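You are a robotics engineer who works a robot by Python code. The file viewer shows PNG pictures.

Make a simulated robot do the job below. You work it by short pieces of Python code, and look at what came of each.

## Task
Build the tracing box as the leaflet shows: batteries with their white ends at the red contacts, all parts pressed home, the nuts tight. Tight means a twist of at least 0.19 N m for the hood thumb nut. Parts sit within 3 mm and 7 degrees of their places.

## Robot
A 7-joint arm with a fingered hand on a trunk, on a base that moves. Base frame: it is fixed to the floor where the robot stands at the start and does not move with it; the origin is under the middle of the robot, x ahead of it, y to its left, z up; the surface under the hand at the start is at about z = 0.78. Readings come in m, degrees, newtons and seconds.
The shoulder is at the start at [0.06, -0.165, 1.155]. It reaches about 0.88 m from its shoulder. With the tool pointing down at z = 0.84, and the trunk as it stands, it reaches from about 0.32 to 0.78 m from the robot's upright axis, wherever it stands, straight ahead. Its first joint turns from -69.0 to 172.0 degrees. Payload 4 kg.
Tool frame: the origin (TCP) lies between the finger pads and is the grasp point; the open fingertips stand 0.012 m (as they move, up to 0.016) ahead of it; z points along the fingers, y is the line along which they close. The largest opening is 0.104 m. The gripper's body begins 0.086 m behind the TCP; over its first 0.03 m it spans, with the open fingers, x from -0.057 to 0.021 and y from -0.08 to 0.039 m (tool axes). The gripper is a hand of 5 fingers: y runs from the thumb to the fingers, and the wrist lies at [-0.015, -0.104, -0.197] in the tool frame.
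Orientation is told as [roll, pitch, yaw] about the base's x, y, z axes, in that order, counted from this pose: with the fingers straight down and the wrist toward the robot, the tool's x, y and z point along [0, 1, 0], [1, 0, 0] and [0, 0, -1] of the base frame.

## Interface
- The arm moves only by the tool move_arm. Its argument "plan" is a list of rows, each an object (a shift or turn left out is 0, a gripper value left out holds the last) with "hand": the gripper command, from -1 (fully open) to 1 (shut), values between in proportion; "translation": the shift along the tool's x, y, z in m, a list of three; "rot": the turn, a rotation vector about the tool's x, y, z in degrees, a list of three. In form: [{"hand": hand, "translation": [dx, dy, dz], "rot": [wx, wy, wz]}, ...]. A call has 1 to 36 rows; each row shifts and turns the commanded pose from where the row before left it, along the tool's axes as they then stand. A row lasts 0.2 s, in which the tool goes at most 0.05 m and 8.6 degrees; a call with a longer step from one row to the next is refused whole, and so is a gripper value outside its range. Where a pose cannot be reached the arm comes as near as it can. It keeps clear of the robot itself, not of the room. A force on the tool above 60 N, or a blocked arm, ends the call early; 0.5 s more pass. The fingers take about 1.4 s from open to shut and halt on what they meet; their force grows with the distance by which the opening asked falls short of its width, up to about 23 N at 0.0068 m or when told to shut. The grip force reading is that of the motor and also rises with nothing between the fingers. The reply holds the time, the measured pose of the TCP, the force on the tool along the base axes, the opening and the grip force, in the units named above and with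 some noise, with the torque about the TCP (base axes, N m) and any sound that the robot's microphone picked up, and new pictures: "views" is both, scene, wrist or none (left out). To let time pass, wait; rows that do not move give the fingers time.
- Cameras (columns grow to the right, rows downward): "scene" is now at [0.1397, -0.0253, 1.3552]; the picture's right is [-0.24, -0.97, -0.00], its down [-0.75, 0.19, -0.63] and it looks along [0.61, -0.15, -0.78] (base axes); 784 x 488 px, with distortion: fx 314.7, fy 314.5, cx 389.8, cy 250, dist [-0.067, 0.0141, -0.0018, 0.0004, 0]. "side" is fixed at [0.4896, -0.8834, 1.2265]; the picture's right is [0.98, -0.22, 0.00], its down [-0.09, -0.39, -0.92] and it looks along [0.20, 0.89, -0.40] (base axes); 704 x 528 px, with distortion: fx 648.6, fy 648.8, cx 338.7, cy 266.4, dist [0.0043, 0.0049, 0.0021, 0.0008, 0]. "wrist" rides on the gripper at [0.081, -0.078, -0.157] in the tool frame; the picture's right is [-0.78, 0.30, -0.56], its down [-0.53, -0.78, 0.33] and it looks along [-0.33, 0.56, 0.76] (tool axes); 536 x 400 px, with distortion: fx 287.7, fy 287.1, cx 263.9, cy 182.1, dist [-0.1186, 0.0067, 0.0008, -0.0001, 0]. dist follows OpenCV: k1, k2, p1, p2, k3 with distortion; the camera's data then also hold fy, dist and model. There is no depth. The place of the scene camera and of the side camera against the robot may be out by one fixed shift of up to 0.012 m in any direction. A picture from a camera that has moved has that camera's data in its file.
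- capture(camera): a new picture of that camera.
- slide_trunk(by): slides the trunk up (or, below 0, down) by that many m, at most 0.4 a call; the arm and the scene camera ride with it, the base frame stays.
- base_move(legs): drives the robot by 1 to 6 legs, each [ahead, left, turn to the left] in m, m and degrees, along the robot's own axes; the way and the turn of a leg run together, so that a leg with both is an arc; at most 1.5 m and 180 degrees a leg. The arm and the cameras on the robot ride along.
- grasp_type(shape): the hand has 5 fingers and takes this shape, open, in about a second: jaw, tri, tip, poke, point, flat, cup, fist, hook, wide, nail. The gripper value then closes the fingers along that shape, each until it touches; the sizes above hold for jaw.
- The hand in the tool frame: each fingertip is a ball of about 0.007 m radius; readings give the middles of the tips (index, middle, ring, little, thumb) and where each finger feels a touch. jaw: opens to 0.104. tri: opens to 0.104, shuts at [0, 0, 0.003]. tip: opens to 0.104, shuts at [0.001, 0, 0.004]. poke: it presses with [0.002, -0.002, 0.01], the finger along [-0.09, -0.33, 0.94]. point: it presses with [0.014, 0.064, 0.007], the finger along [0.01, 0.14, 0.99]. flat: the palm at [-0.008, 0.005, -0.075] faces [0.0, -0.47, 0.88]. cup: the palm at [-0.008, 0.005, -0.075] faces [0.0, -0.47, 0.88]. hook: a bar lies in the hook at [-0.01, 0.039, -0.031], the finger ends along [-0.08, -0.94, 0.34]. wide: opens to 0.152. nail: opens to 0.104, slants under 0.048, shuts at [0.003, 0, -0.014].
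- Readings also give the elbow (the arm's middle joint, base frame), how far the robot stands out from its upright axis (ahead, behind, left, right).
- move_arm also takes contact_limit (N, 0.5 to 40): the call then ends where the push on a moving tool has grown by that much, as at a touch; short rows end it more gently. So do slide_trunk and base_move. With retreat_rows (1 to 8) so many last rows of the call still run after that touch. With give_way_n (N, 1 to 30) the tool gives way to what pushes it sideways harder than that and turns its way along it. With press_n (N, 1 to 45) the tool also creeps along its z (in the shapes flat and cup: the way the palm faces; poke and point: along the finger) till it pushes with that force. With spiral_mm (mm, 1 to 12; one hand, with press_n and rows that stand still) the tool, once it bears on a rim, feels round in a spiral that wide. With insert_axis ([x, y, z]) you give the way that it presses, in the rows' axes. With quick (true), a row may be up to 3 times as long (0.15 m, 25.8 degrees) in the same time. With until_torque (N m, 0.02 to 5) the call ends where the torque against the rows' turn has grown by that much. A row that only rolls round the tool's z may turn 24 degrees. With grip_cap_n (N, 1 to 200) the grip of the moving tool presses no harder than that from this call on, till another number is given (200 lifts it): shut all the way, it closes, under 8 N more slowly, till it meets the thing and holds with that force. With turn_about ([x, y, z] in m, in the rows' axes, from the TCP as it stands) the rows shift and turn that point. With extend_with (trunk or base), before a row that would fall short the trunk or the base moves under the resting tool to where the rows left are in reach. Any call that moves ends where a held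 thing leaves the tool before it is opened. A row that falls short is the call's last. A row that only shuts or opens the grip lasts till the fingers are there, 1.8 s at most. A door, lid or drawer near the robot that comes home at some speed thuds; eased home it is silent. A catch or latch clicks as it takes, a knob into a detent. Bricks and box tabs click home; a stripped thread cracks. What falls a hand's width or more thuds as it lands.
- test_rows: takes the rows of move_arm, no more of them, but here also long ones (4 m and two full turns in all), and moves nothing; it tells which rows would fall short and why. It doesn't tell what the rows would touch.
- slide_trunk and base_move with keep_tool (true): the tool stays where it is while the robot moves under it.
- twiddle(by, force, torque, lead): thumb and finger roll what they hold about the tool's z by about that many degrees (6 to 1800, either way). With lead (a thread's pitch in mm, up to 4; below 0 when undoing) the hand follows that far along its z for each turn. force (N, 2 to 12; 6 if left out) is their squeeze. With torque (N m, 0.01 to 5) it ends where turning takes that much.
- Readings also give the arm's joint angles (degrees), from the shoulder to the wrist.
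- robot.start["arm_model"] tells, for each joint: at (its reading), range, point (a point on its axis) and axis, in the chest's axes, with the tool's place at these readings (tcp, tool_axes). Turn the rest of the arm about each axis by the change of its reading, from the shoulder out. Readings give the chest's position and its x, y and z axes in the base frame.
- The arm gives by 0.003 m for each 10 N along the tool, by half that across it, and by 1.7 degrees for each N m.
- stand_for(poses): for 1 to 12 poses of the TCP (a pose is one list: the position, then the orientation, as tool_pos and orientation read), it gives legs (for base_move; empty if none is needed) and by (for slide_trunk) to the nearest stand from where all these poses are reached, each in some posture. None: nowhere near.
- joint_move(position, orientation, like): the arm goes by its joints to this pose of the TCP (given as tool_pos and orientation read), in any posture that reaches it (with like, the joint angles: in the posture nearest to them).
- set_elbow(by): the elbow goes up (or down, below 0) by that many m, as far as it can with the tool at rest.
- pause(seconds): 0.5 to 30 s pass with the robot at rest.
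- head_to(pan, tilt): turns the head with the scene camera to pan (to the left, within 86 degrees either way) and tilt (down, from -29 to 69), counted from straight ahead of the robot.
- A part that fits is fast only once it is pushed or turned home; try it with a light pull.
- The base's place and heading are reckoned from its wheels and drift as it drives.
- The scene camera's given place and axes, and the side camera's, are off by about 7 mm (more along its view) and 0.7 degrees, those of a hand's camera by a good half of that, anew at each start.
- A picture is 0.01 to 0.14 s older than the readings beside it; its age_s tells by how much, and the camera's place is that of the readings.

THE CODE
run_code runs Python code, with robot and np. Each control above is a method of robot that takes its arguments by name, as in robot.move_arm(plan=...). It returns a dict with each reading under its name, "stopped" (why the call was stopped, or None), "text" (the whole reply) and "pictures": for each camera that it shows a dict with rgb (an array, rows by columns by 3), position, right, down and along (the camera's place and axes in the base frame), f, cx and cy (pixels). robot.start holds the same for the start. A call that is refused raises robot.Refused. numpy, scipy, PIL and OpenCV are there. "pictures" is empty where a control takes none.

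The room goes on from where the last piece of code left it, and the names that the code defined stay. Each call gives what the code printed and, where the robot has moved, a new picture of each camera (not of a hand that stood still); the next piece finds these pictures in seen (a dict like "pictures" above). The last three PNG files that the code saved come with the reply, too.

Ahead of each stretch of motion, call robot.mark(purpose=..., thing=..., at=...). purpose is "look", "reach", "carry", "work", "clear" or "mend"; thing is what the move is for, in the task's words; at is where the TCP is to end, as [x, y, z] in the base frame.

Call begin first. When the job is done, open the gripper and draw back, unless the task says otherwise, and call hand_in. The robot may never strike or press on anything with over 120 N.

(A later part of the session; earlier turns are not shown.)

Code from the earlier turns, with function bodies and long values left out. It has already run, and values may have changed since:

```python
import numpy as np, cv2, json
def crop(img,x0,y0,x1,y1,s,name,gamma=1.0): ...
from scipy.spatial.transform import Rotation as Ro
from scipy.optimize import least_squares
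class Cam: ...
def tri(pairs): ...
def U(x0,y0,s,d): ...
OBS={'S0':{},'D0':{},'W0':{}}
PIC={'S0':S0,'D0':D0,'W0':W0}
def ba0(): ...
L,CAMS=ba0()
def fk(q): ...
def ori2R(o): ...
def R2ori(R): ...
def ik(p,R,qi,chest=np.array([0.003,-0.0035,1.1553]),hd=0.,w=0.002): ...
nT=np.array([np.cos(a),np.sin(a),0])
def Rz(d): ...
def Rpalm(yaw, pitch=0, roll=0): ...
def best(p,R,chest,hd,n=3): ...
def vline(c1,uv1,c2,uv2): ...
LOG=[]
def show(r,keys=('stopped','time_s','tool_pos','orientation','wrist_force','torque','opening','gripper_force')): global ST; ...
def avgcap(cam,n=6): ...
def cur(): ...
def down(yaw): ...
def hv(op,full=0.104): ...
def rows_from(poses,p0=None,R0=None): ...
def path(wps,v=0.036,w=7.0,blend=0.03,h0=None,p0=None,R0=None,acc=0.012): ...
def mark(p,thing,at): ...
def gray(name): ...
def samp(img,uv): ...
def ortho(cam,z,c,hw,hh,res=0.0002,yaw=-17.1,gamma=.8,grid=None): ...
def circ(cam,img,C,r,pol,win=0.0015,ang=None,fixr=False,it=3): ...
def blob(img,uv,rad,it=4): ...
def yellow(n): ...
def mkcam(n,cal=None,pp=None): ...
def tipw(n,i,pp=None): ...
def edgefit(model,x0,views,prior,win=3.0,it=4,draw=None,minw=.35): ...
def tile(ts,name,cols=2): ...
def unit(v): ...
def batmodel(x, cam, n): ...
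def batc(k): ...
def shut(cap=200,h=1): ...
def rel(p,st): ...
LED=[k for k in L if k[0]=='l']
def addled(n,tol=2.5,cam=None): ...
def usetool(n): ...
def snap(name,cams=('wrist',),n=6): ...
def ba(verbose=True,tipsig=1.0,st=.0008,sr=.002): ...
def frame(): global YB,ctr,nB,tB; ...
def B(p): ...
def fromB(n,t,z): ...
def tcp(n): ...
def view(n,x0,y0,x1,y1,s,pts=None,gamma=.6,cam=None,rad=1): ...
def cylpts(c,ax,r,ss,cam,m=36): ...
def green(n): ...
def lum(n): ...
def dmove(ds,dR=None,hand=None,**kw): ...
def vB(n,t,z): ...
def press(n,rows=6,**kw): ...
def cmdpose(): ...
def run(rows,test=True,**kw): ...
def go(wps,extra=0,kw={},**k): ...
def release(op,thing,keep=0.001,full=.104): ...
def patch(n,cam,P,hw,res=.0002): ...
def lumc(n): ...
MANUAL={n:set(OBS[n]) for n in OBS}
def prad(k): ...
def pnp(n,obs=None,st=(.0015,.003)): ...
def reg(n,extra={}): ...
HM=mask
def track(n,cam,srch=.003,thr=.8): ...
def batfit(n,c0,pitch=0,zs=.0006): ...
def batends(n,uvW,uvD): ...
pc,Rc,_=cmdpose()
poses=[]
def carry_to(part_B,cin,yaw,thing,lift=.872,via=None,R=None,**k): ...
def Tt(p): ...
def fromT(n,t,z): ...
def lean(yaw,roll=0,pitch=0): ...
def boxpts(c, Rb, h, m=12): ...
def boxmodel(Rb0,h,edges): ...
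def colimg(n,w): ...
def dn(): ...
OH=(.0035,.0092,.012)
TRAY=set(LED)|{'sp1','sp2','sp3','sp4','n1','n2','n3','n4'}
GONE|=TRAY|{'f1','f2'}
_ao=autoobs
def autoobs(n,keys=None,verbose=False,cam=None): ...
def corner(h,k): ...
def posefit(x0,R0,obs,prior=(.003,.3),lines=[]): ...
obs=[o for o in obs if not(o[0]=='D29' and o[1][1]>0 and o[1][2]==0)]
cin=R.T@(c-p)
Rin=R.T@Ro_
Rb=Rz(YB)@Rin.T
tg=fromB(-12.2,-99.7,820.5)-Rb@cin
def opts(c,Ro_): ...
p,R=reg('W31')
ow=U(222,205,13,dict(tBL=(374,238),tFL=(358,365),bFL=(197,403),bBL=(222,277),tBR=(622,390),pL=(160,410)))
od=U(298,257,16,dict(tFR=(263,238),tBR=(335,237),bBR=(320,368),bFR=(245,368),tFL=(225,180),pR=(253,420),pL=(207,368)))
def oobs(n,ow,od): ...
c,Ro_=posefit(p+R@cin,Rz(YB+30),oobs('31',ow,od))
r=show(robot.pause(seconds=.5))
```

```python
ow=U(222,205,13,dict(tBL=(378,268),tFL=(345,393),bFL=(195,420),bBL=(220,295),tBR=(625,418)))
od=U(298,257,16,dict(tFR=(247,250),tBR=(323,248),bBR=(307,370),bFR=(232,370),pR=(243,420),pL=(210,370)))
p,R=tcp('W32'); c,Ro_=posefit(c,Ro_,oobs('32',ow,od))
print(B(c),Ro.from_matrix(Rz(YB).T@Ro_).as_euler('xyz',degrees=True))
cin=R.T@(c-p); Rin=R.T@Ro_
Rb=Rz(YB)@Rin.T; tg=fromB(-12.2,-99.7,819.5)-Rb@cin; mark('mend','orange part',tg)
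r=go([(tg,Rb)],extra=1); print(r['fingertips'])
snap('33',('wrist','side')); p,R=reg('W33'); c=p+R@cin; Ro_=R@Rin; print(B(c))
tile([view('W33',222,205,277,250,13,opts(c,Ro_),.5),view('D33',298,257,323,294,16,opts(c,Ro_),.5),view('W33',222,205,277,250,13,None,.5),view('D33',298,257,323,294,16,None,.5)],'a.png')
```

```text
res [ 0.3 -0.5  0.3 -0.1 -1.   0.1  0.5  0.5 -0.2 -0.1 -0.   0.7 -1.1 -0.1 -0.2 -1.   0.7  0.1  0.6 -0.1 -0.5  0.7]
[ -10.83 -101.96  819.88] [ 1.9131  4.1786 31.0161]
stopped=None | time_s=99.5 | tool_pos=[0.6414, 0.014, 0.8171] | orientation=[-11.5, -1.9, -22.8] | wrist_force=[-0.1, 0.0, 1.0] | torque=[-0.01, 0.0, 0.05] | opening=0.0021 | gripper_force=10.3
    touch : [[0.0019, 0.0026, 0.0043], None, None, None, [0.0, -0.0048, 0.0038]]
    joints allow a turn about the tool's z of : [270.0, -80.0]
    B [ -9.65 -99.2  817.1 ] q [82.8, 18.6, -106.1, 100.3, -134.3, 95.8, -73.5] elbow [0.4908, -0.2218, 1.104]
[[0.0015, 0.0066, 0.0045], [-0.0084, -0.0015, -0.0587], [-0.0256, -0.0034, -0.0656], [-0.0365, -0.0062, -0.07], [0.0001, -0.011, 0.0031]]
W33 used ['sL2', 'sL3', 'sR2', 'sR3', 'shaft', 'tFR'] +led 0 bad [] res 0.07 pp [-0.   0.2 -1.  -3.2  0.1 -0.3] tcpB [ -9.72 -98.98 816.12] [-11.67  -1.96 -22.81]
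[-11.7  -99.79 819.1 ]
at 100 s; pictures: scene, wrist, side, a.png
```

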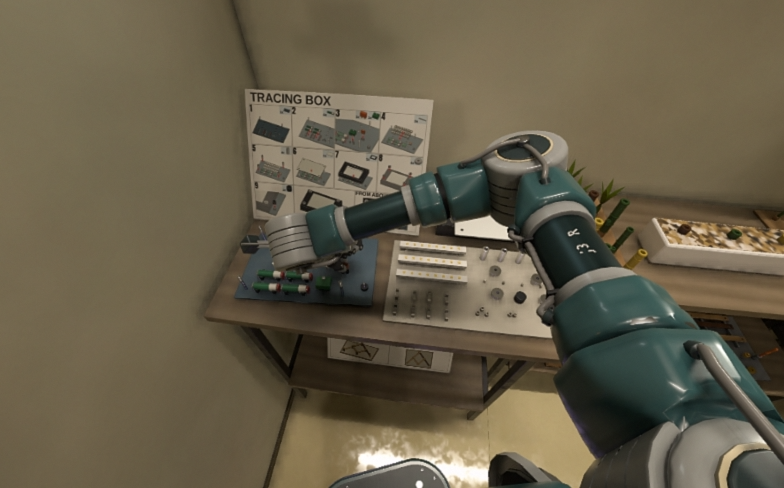

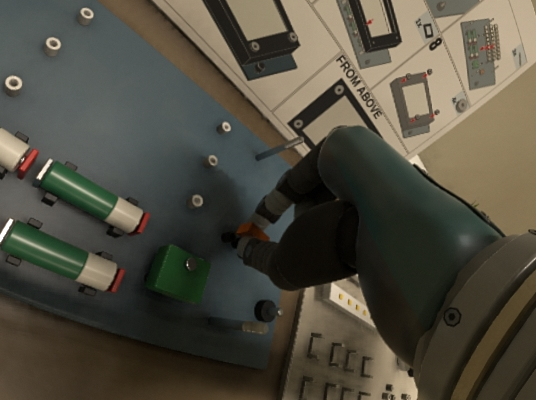

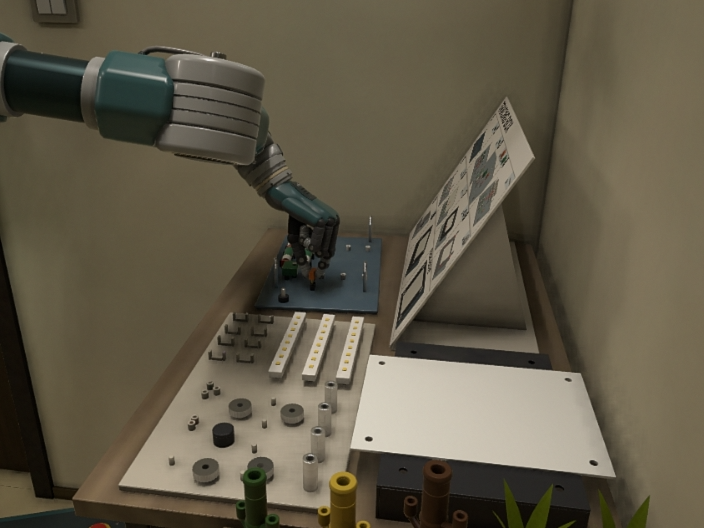

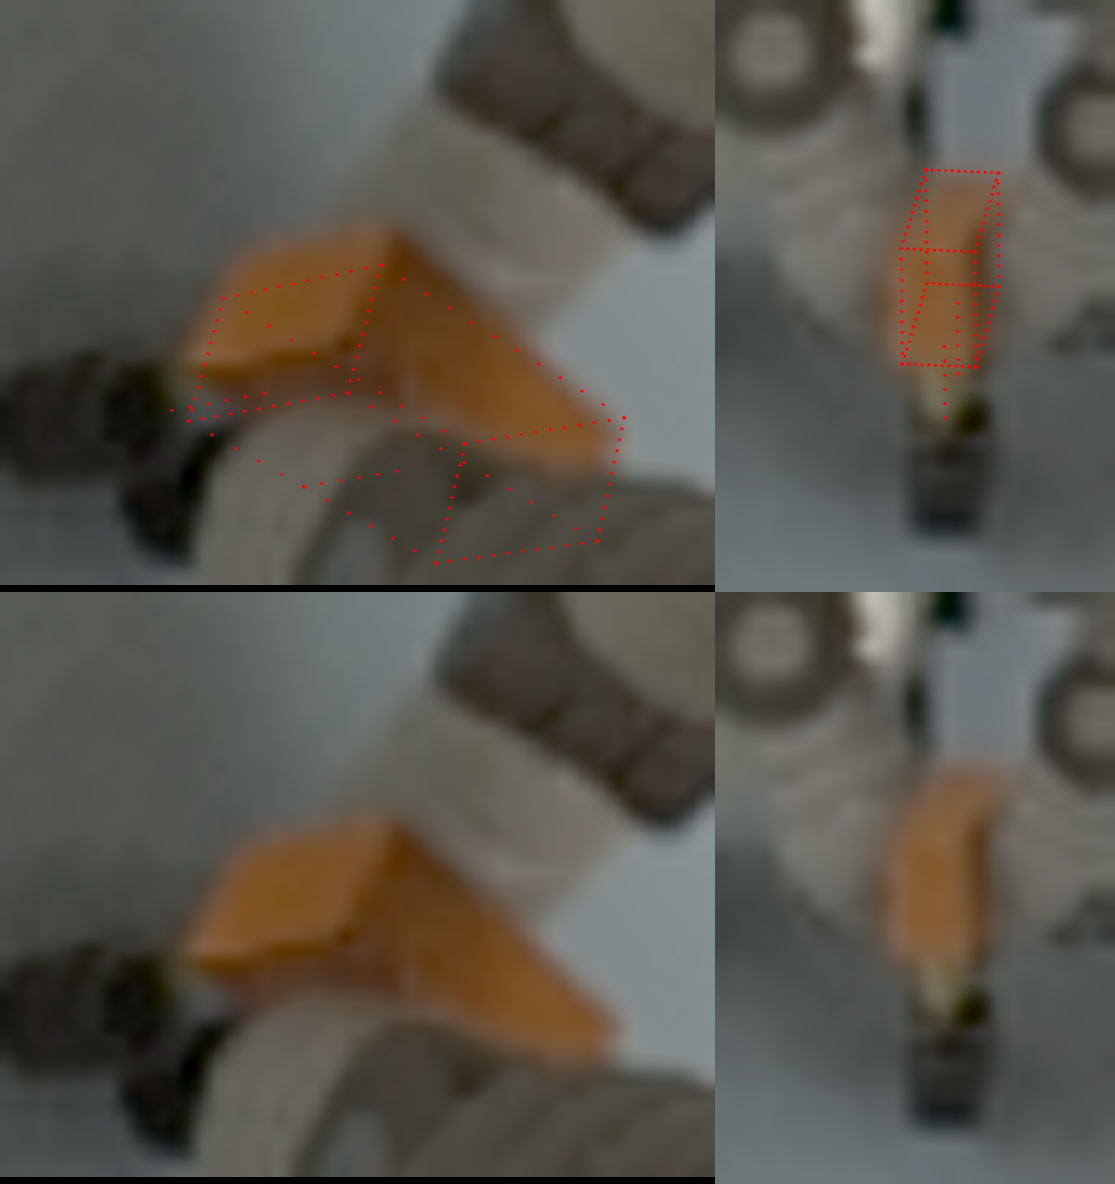

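```python
ow=U(222,205,13,dict(tBL=(393,228),tFL=(345,345),bFL=(188,368),bBL=(240,262),tBR=(620,435)))
od=U(298,257,16,dict(tFR=(178,250),tBR=(255,252),bBR=(253,370),bFR=(178,368),pR=(222,420)))
c,Ro_=posefit(c,Ro_,oobs('33',ow,od)); eu=Ro.from_matrix(Rz(YB).T@Ro_).as_euler('xyz',degrees=True)
pm=c+Ro_@[0,0,-.0195]; print(B(c),eu,B(pm))
d=fromB(-12.2,-99.7,0)-pm; d[2]=-.001
mark('carry','orange part',p+d-[0,0,.009])
r=dmove([d]+[vB(0,0,-1.5)]*7,dR=[0,0,-eu[2]*.6],contact_limit=2.5)
snap('34',('wrist','side')); p,R=reg('W34'); c=p+R@cin; print(B(c))
seat=opts(fromB(-12.2,-99.7,B(c)[2]),Rz(YB))
tile([view('W34',222,205,277,250,13,seat,.5),view('D34',298,259,323,296,16,seat,.5),view('W34',222,205,277,250,13,None,.5),view('D34',298,259,323,296,16,None,.5)],'a.png')
```

```text
res [ 0.3  0.1 -0.1 -0.4 -0.1  0.5 -0.1  0.  -0.   0.   0.1 -0.3 -0.6  0.5 -0.1  0.1  0.4 -0.6  1.1  0. ]
[-10.89 -99.65 818.71] [ -0.1719  -0.2569 -10.2973] [-10.81 -99.73 799.21]
stopped=stopped in row 6: the force on the tool changed by as much as was asked; the commanded pose now lies on the row's line, as far along as the tool got | time_s=101.2 | tool_pos=[0.6406, 0.0145, 0.813] | orientation=[-11.4, -2.2, -16.3] | wrist_force=[0.7, -0.3, 0.6] | torque=[0.0, 0.02, 0.03] | opening=0.0022 | gripper_force=9.9
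    touch : [[0.0009, 0.0035, 0.0043], None, None, None, [-0.0007, -0.0051, 0.0032]]
    joints allow a turn about the tool's z of : [270.0, -70.0]
    stopped in row 6 : the force on the tool changed by as much as was asked; the commanded pose now lies on the row's line, as far along as the tool got
    B [-10.56 -98.96 813.  ] tips [0.0015, 0.0066, 0.0045] [0.0001, -0.0103, 0.0025]
W34 used ['sL2', 'sR2', 'sR3', 'shaft'] +led 0 bad [] res 0.06 pp [-0.1  0.3 -1.2 -0.5  0.2 -1.8] tcpB [-10.75 -98.74 811.78] [-11.43  -2.19 -16.4 ]
[-12.63 -99.78 814.75]
at 101 s; pictures: scene, wrist, side, a.png
```

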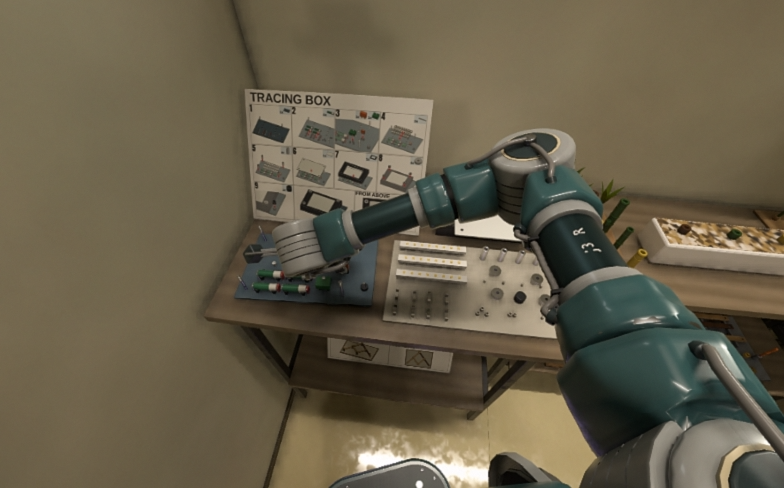

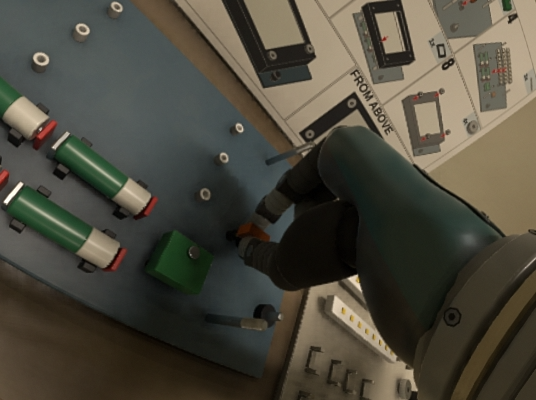

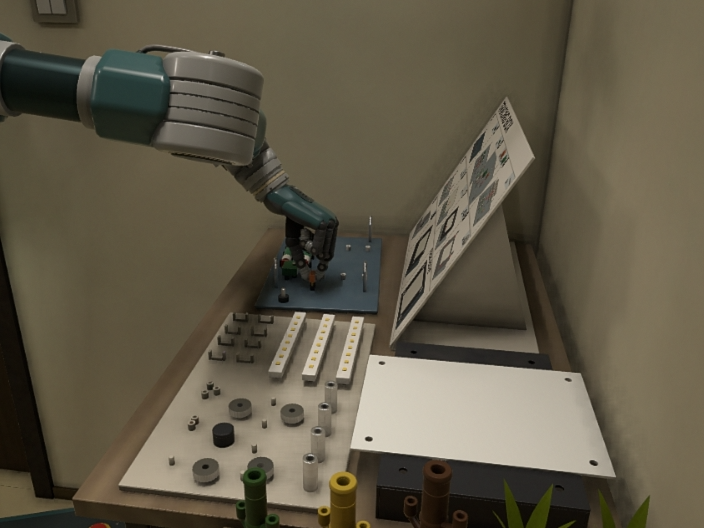

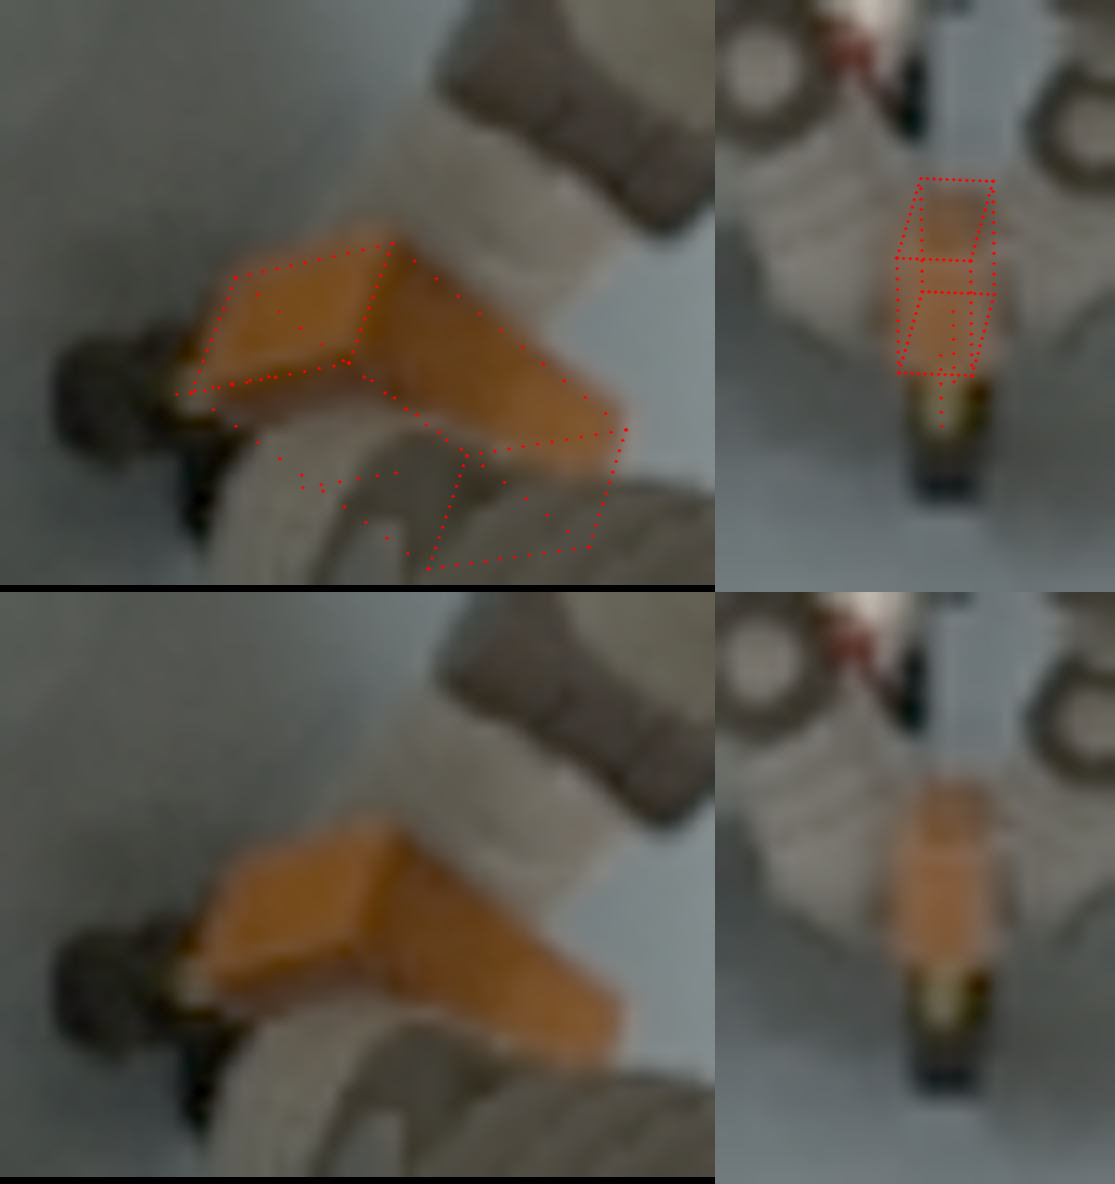

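```python
mark('work','orange part',cur()[0]-[0,0,.006]); r=press(13,7,insert_axis=dn())
snap('35',('wrist','side')); p,R=reg('W35'); c=p+R@cin; print(B(c))
seat=opts(fromB(-12.2,-99.7,808.7),Rz(YB))
tile([view('W35',222,205,277,250,13,seat,.5),view('D35',298,259,323,296,16,seat,.5)],'a.png')
```

```text
stopped=None | time_s=102.8 | tool_pos=[0.6412, 0.0148, 0.8047] | orientation=[-11.3, -2.5, -16.4] | wrist_force=[0.0, -0.4, 8.7] | torque=[0.0, 0.0, -0.04] | opening=0.0029 | gripper_force=9.8
    mean force : [0.06, 0.07, 8.45]
    touch : [[0.001, 0.003, 0.0042], None, None, None, [-0.0016, -0.0049, 0.0033]]
    joints allow a turn about the tool's z of : [270.0, -70.0]
    heard : snap
    B [-10.07 -98.49 804.7 ] tips [0.0015, 0.0066, 0.0045] [-0.0007, -0.0103, 0.0029]
W35 used ['sL2', 'sR2', 'sR3', 'shaft'] +led 0 bad [] res 0.06 pp [-0.5  0.7 -0.1 -0.4  1.4 -0.6] tcpB [-10.78 -97.93 804.65] [-11.34  -2.43 -16.43]
[-12.67 -98.97 807.6 ]
at 103 s; pictures: scene, wrist, side, a.png
```

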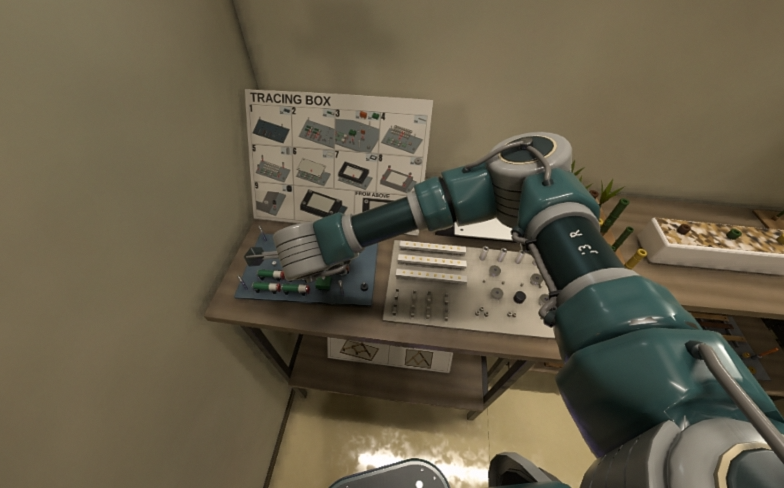

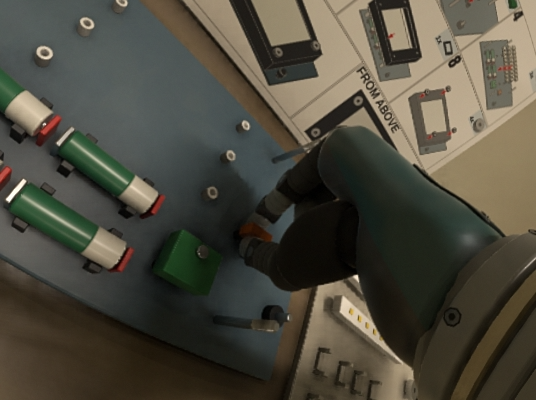

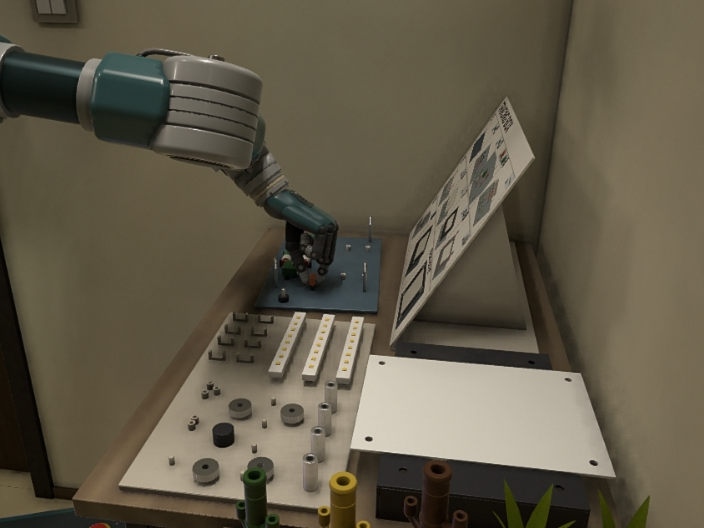

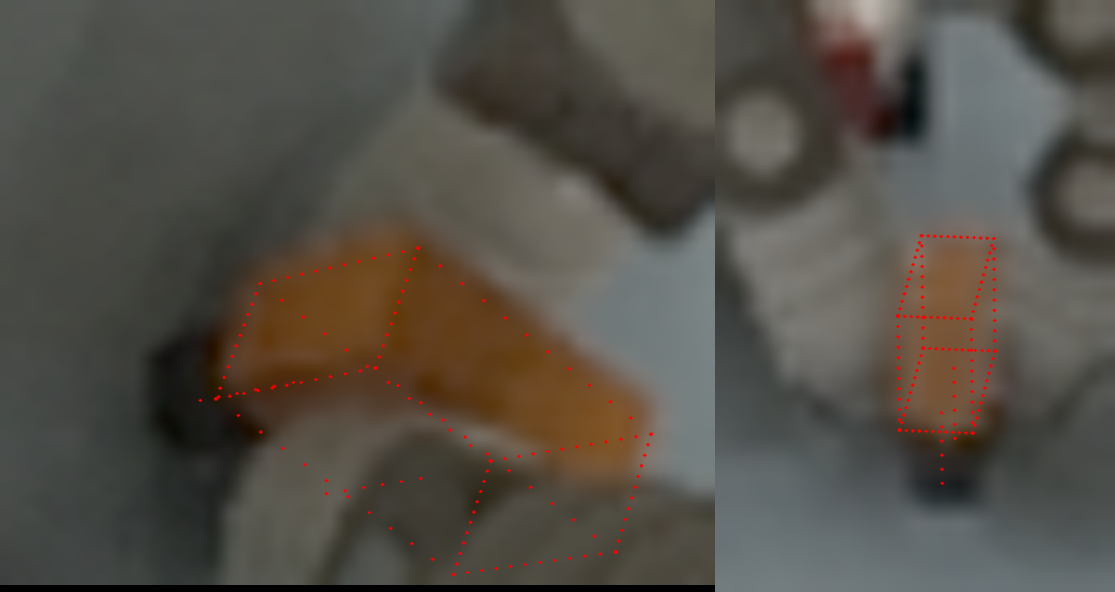

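```python
def trayshift(n,tol=4):
    cam=mkcam(n); o=_ao(n,[k for k in LED if k[1] in BARS],cam=cam); o={k:v for k,v in o.items() if np.linalg.norm(v-cam.proj(L[k])[0])<tol}
    c0=L['l2d'].copy(); X=np.array([L[k] for k in o]); uv=np.array(list(o.values()))
    T=lambda x,X:(X-c0)@Rz(x[2]).T+c0+[x[0],x[1],0]
    s=least_squares(lambda x:((cam.proj(T(x,X))-uv)/.2).ravel(),[0,0,0],loss='cauchy',x_scale=[.001,.001,.3]); print(n,len(o),s.x*[1e3,1e3,1],np.median(abs(s.fun))*.2)
    return lambda X:T(s.x,X)
BARS='123'
trayshift('D0'); trayshift('D24'); T=trayshift('D35'); trayshift('W30',3)
# freeze old observations of tray things, they have moved
for n in OBS:
    for k in list(OBS[n]):
        if k in TRAY or k in('knob','trFL','trBL','trFR'): OBS[n][k+'_0']=OBS[n].pop(k)
for k in list(TRAY)+['knob','trFL','trBL','trFR']: L['x'+k]=L[k].copy()
for n in OBS:
    for k in list(OBS[n]):
        if k.endswith('_0'): OBS[n]['x'+k[:-2]]=OBS[n].pop(k)
for k in list(TRAY)+['knob']: L[k]=T(L[k])
GONE-=set(LED)
for n in list(OBS):
    if n[0]=='W' and n[1:].isdigit() and int(n[1:])>=20 and n not in('W24','W30','W33'): OBS.pop(n)
release(.018,'orange part',keep=0)
def barc(b): return np.mean([L[k] for k in LED if k[1]==b],0)
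def baryaw(b): d=L[f'l{b}a']+L[f'l{b}b']-L[f'l{b}g']-L[f'l{b}h']; return np.degrees(np.arctan2(-d[0],d[1]))
print(Tt(barc('1')),baryaw('1'))
p,R=cur(); g=barc('1'); mark('reach','first LED bar',g)
r=go([(np.r_[p[:2],.872],lean(YB,-8)),(np.r_[g[:2],.862],down(baryaw('1')))])
r=show(robot.grasp_type(shape='tri')); print(r['fingertips'])
```

```text
D0 23 [ 0.0523  0.0155 -0.0071] 0.026496700503571446
D24 22 [-0.0569  0.0836  0.0354] 0.029901365220183607
D35 21 [-1.8328  0.083   0.2223] 0.04464564372929658
W30 17 [-1.5985  0.3426  0.11  ] 0.06656625147482487
stopped=None | time_s=104.5 | tool_pos=[0.64, 0.0148, 0.8035] | orientation=[-11.3, -2.2, -16.3] | wrist_force=[-0.6, 0.0, -1.2] | torque=[0.04, 0.0, -0.02] | opening=0.0216 | gripper_force=0.1
    joints allow a turn about the tool's z of : [270.0, -70.0]
    B [-11.22 -98.85 803.5 ] q [82.7, 19.8, -108.4, 102.2, -137.8, 91.5, -76.3] elbow [0.491, -0.2253, 1.1023]
    tips [-0.0004, 0.0173, 0.0032] [-0.0005, -0.0171, 0.0036]
[595.66  56.4  806.5 ] -21.030501031635826
stopped=None | time_s=107.0 | tool_pos=[0.5769, -0.1622, 0.8624] | orientation=[0.1, 0.2, -20.8] | wrist_force=[0.6, -0.4, 0.7] | torque=[-0.05, 0.04, -0.02] | opening=0.0219 | gripper_force=0.0
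    joints allow a turn about the tool's z of : [290.0, -60.0]
    B [ -19.05 -286.6   862.4 ] q [87.7, 61.6, -106.5, 130.0, -140.6, 80.1, -81.3] elbow [0.3463, -0.421, 1.1388]
stopped=None | time_s=107.9 | tool_pos=[0.5774, -0.1621, 0.8624] | orientation=[0.0, 0.2, -20.8] | wrist_force=[-0.8, -0.2, 0.3] | torque=[-0.03, -0.02, -0.03] | opening=0.0937 | gripper_force=0.2
[[0.0078, 0.0544, 0.0039], [-0.009, 0.0517, 0.0037], [-0.0249, -0.0076, -0.0558], [-0.036, -0.008, -0.0614], [-0.0003, -0.0578, 0.0026]]
at 108 s; pictures: scene, wrist, side
```

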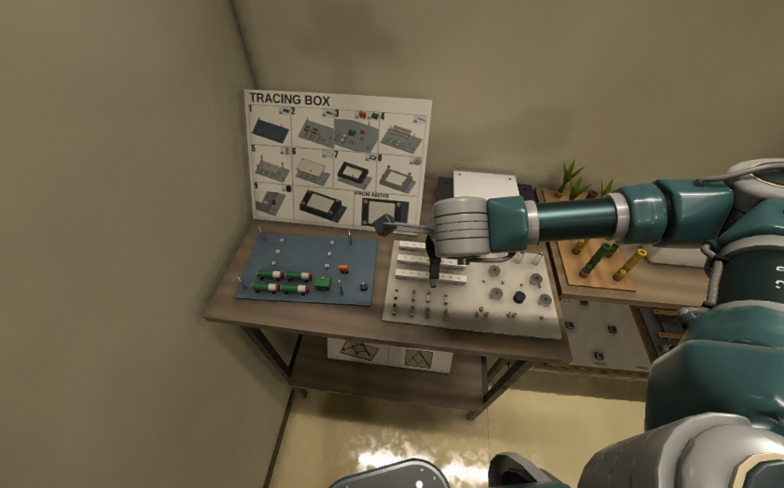

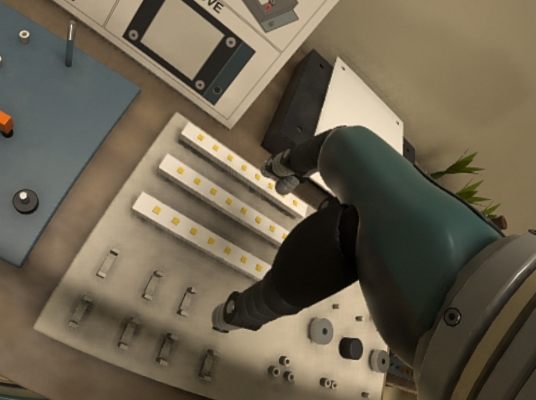

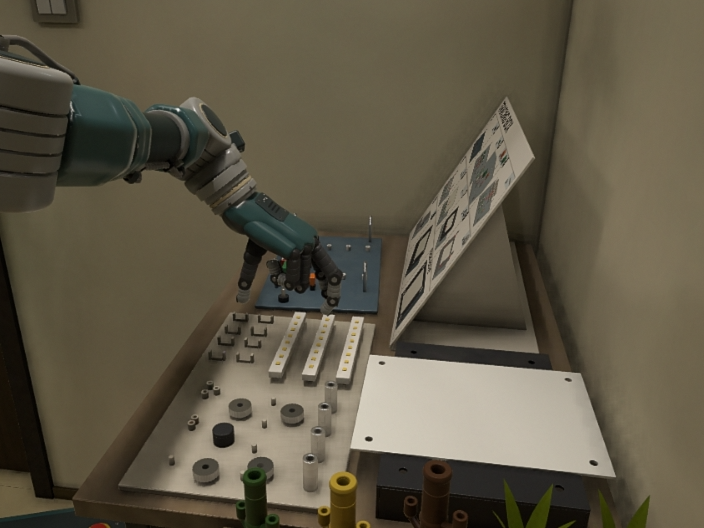

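```python
snap('36'); p,R=reg('W36'); BH=(.007,.075,.009)
top=barc('1')-[0,0,.001]; Rl=Rz(baryaw('1'))
tile([view('W36',120,110,330,290,5.5,boxpts(top,Rl,BH,30))],'b.png')
g=top+[0,0,-.0045+.0035]-nT*.0003
pc,Rc,_=cmdpose(); Rd=down(baryaw('1'))
zs=[.860,.856,.850,.843,.835,.826,.817,.809,g[2]]
poses=[(np.r_[g[:2],z],Rd,hv(.022)) for z in zs]
r=run(rows_from(poses,pc,Rc)+[{'translation':[0,0,0]}]); print(g,r['fingertips'])
snap('37'); p,R=reg('W37'); print(R.T@(top-p)*1e3)
tile([view('W37',140,130,330,290,6,boxpts(top,Rl,BH,30))],'a.png')
```

```text
Traceback (most recent call last):
  File "code61", line 2, in <module>
    snap('36'); p,R=reg('W36'); BH=(.007,.075,.009)
                    ~~~^^^^^^^
  File "code30", line 39, in reg
    o=track(n,mkcam(n),srch); o.update(extra); CAL['pp'][n],e=pnp(n,o)
  File "code31", line 6, in track
    o=_tr(n,cam,srch,thr); G=lumc(n); out={}
  File "code30", line 19, in track
    d=unit(L[k]-cam.t); refs=[m for m in MANUAL if m[0]=='W' and m!=n and k in MANUAL[m] and k in OBS[m]]
                                                                                                  ~~~^^^
KeyError: 'W29'
at 110 s; pictures: none, as the robot has not moved
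```

```python
for m in list(MANUAL):
    if m not in OBS: MANUAL.pop(m)
p,R=reg('W36'); BH=(.007,.075,.009)
top=barc('1')-[0,0,.001]; Rl=Rz(baryaw('1'))
tile([view('W36',120,110,330,290,5.5,boxpts(top,Rl,BH,30))],'b.png')
g=top+[0,0,-.0045+.0035]-nT*.0003
pc,Rc,_=cmdpose(); Rd=down(baryaw('1'))
zs=[.860,.856,.850,.843,.835,.826,.817,.809,g[2]]
poses=[(np.r_[g[:2],z],Rd,hv(.022)) for z in zs]
r=run(rows_from(poses,pc,Rc)+[{'translation':[0,0,0]}]); print(g,r['fingertips'])
snap('37'); p,R=reg('W37'); print(R.T@(top-p)*1e3)
tile([view('W37',140,130,330,290,6,boxpts(top,Rl,BH,30))],'a.png')
```

```text
W36 used ['dBL', 'hBL', 'sR3', 'shaft', 'tBR'] +led 19 bad [] res 0.06 pp [-1.3  1.1  0.  -0.4  0.2 -2.1] tcpB [ -20.14 -285.7   862.43] [ -0.03   0.2  -20.92]
stopped=None | time_s=114.4 | tool_pos=[0.5747, -0.1604, 0.8058] | orientation=[-0.1, -0.1, -21.0] | wrist_force=[-1.0, -0.5, 3.9] | torque=[-0.06, -0.13, -0.02] | opening=0.0231 | gripper_force=0.0
    touch : [None, [-0.0081, 0.0337, 0.0012], None, None, None]
    joints allow a turn about the tool's z of : [290.0, -60.0]
    B [ -21.68 -285.53  805.8 ] q [80.4, 59.2, -109.3, 126.1, -149.5, 76.5, -76.9] elbow [0.3555, -0.412, 1.1137]
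[ 0.576  -0.1607  0.8045] [[0.0092, 0.0175, 0.0041], [-0.0086, 0.0175, 0.0032], [-0.0249, -0.007, -0.0551], [-0.036, -0.008, -0.0614], [-0.0004, -0.0184, 0.0032]]
W37 used ['dBL', 'hBL', 'hFL', 'shaft'] +led 10 bad [] res 0.1 pp [-0.6  0.   0.4  0.6  1.7  0.6] tcpB [ -22.25 -285.68  806.17] [ -0.1    0.   -20.97]
[0.3741 2.204  0.6648]
at 114 s; pictures: scene, wrist, side, b.png, a.png
```

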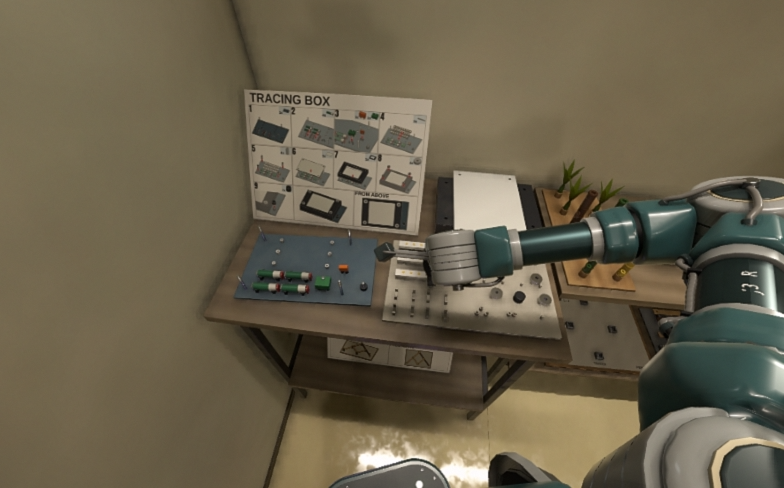

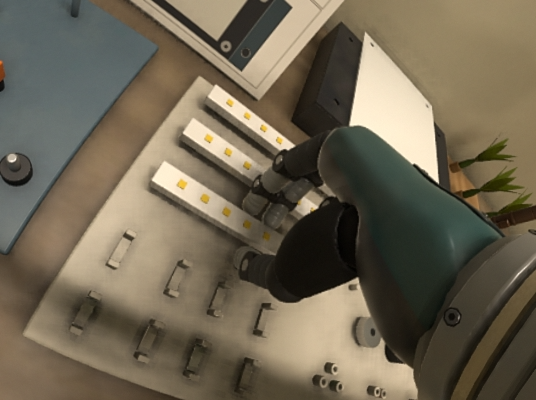

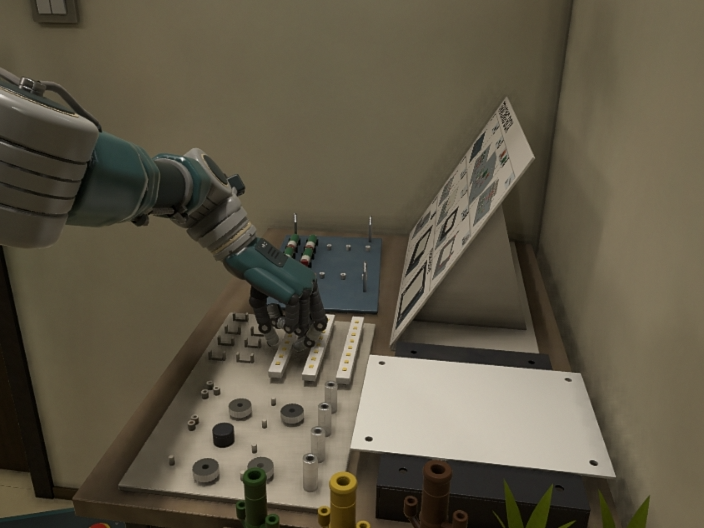

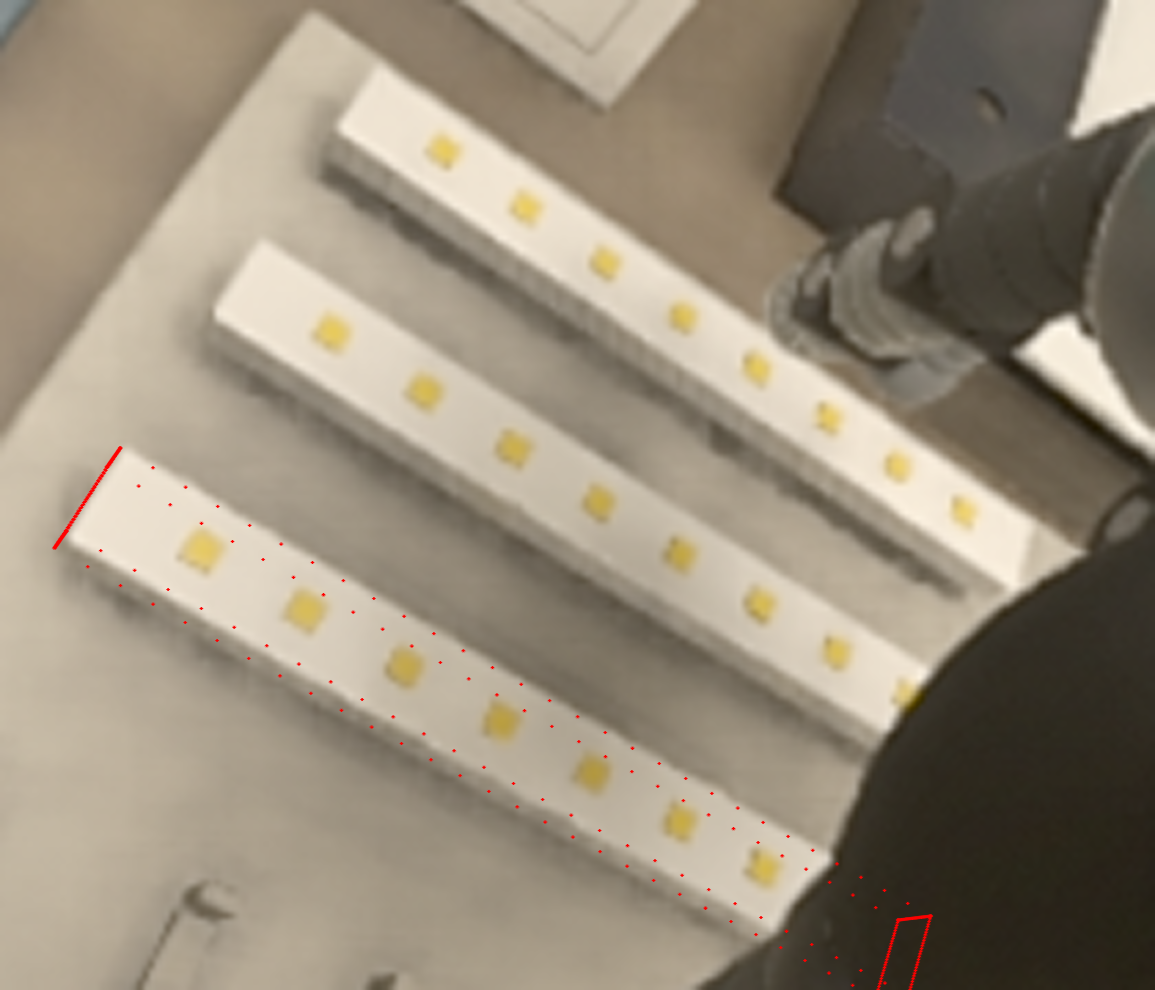

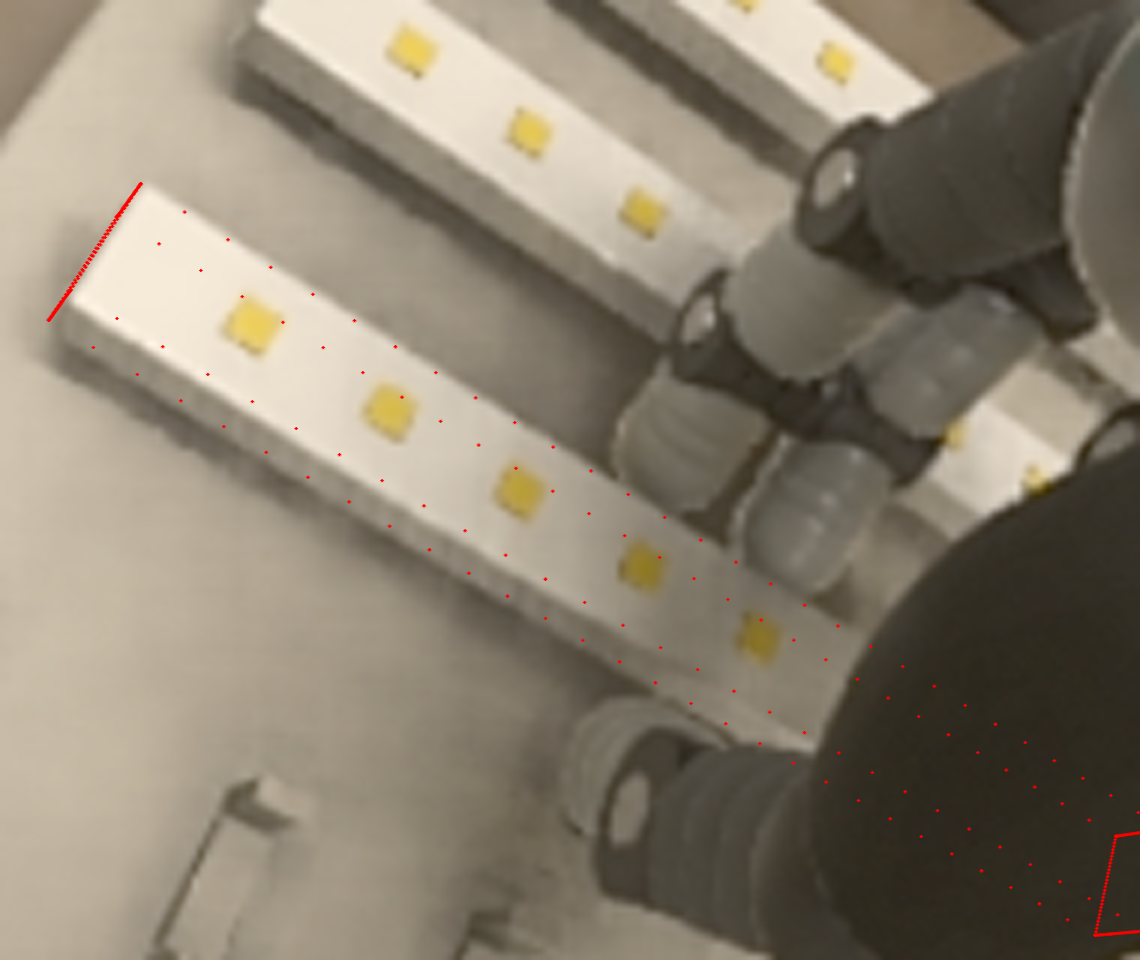

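```python
r=shut(18); print(r['fingertips'])
BARS='23'; GONE|={k for k in LED if k[1]=='1'}
snap('38'); p,R=reg('W38')
DOT=np.array([[0,.058-.116*i/7,0] for i in range(8)])
def barfit(n,c0,R0,prior=(.002,.05),zs=None):
    obs=[]
    for cn in('W'+n,'D'+n):
        if cn not in PIC: continue
        cam=mkcam(cn); Y=yellow(cn)
        for P in DOT:
            X=c0+R0@P; uv=cam.proj(X)[0]; px=cam.K[0,0]/np.linalg.norm(X-cam.t)
            if not(6<uv[0]<Y.shape[1]-7 and 6<uv[1]<Y.shape[0]-7): continue
            u=blob(Y,uv,max(3.2,px*.0048),6); ring=u+px*.0042*np.c_[np.cos(np.arange(12)*.5236),np.sin(np.arange(12)*.5236)]
            yc=samp(Y,u[None])[0]; G=gray(cn); gr=samp(G,ring)
            if np.linalg.norm(u-uv)<px*.005 and yc>1.8*np.median(samp(Y,ring)) and yc>25 and (gr.min()>.6*np.median(gr) or cn[0]=='D') and (cn[0]=='D' or not HM[int(u[1]),int(u[0])]): obs.append((cn,P,u,.12 if cn[0]=='W' else .2))
    print('dots',[(o[0][0],int(round((.058-o[1][1])*7/.116))) for o in obs])
    def f(x):
        Rb=R0@Ro.from_rotvec(x[3:]).as_matrix(); r=[(x[:3]-c0)/[prior[0],prior[0],zs or prior[0]],x[3:]/[prior[1],.001,prior[1]]]
        for cn,P,uv,s in obs: r.append((mkcam(cn).proj(x[:3]+Rb@P)[0]-uv)/s)
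        return np.concatenate(r)
    o=least_squares(f,np.r_[c0,0,0,0],x_scale=[.001]*3+[.02]*3,loss='soft_l1'); Rb=R0@Ro.from_rotvec(o.x[3:]).as_matrix(); c=o.x[:3]
    print('res',np.abs(o.fun[6:]).max().round(1),'centre',B(c),'rpy',Ro.from_matrix(Rz(YB).T@Rb).as_euler('xyz',degrees=True).round(2),'pins',B(c+Rb@[0,.0598,-.017]),B(c+Rb@[0,-.0598,-.017]))
    return c,Rb
print(B(barc('1')),baryaw('1')-YB)
c,Rb_=barfit('38',barc('1'),Rl,(.002,.02),.0004); cin=R.T@(c-p); Rin=R.T@Rb_; print(cin*1e3)
tile([view('W38',140,130,330,290,6,boxpts(c-[0,0,.001],Rb_,BH,30))],'a.png')
```

```text
stopped=None | time_s=115.7 | tool_pos=[0.575, -0.1596, 0.8054] | orientation=[0.0, -0.1, -20.9] | wrist_force=[2.4, 0.3, 3.4] | torque=[-0.08, -0.11, -0.03] | opening=0.0135 | gripper_force=17.9
    mean force : [0.09, -0.24, 3.5]
    touch : [[0.0076, 0.0096, 0.0041], [-0.0104, 0.0092, 0.003], None, None, [-0.0002, -0.0069, 0.0019]]
    joints allow a turn about the tool's z of : [290.0, -60.0]
   tips [0.0071, 0.0129, 0.0039] [0.0004, -0.0123, 0.0022]
[[0.0071, 0.0129, 0.0039], [-0.0102, 0.0127, 0.0033], [-0.025, -0.0069, -0.0598], [-0.0363, -0.007, -0.0656], [0.0004, -0.0123, 0.0022]]
W38 used ['dBL', 'hBL', 'shaft'] +led 7 bad ['hFL'] res 0.21 pp [ 0.2 -0.5  0.5 -0.7  1.1 -0.2] tcpB [ -21.28 -285.07  805.86] [ -0.06  -0.06 -20.91]
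[ -20.02 -285.45  806.5 ] -3.7962399091572543
dots [('W', 0), ('W', 1), ('W', 2), ('W', 3), ('W', 4)]
res 1.5 centre [ -20.29 -285.44  806.46] rpy [-0.68 -0.   -4.41] pins [ -15.7  -226.02  788.76] [ -24.9  -345.26  790.17]
[-0.3027  1.0203 -0.6048]
at 116 s; pictures: scene, wrist, side, a.png
```

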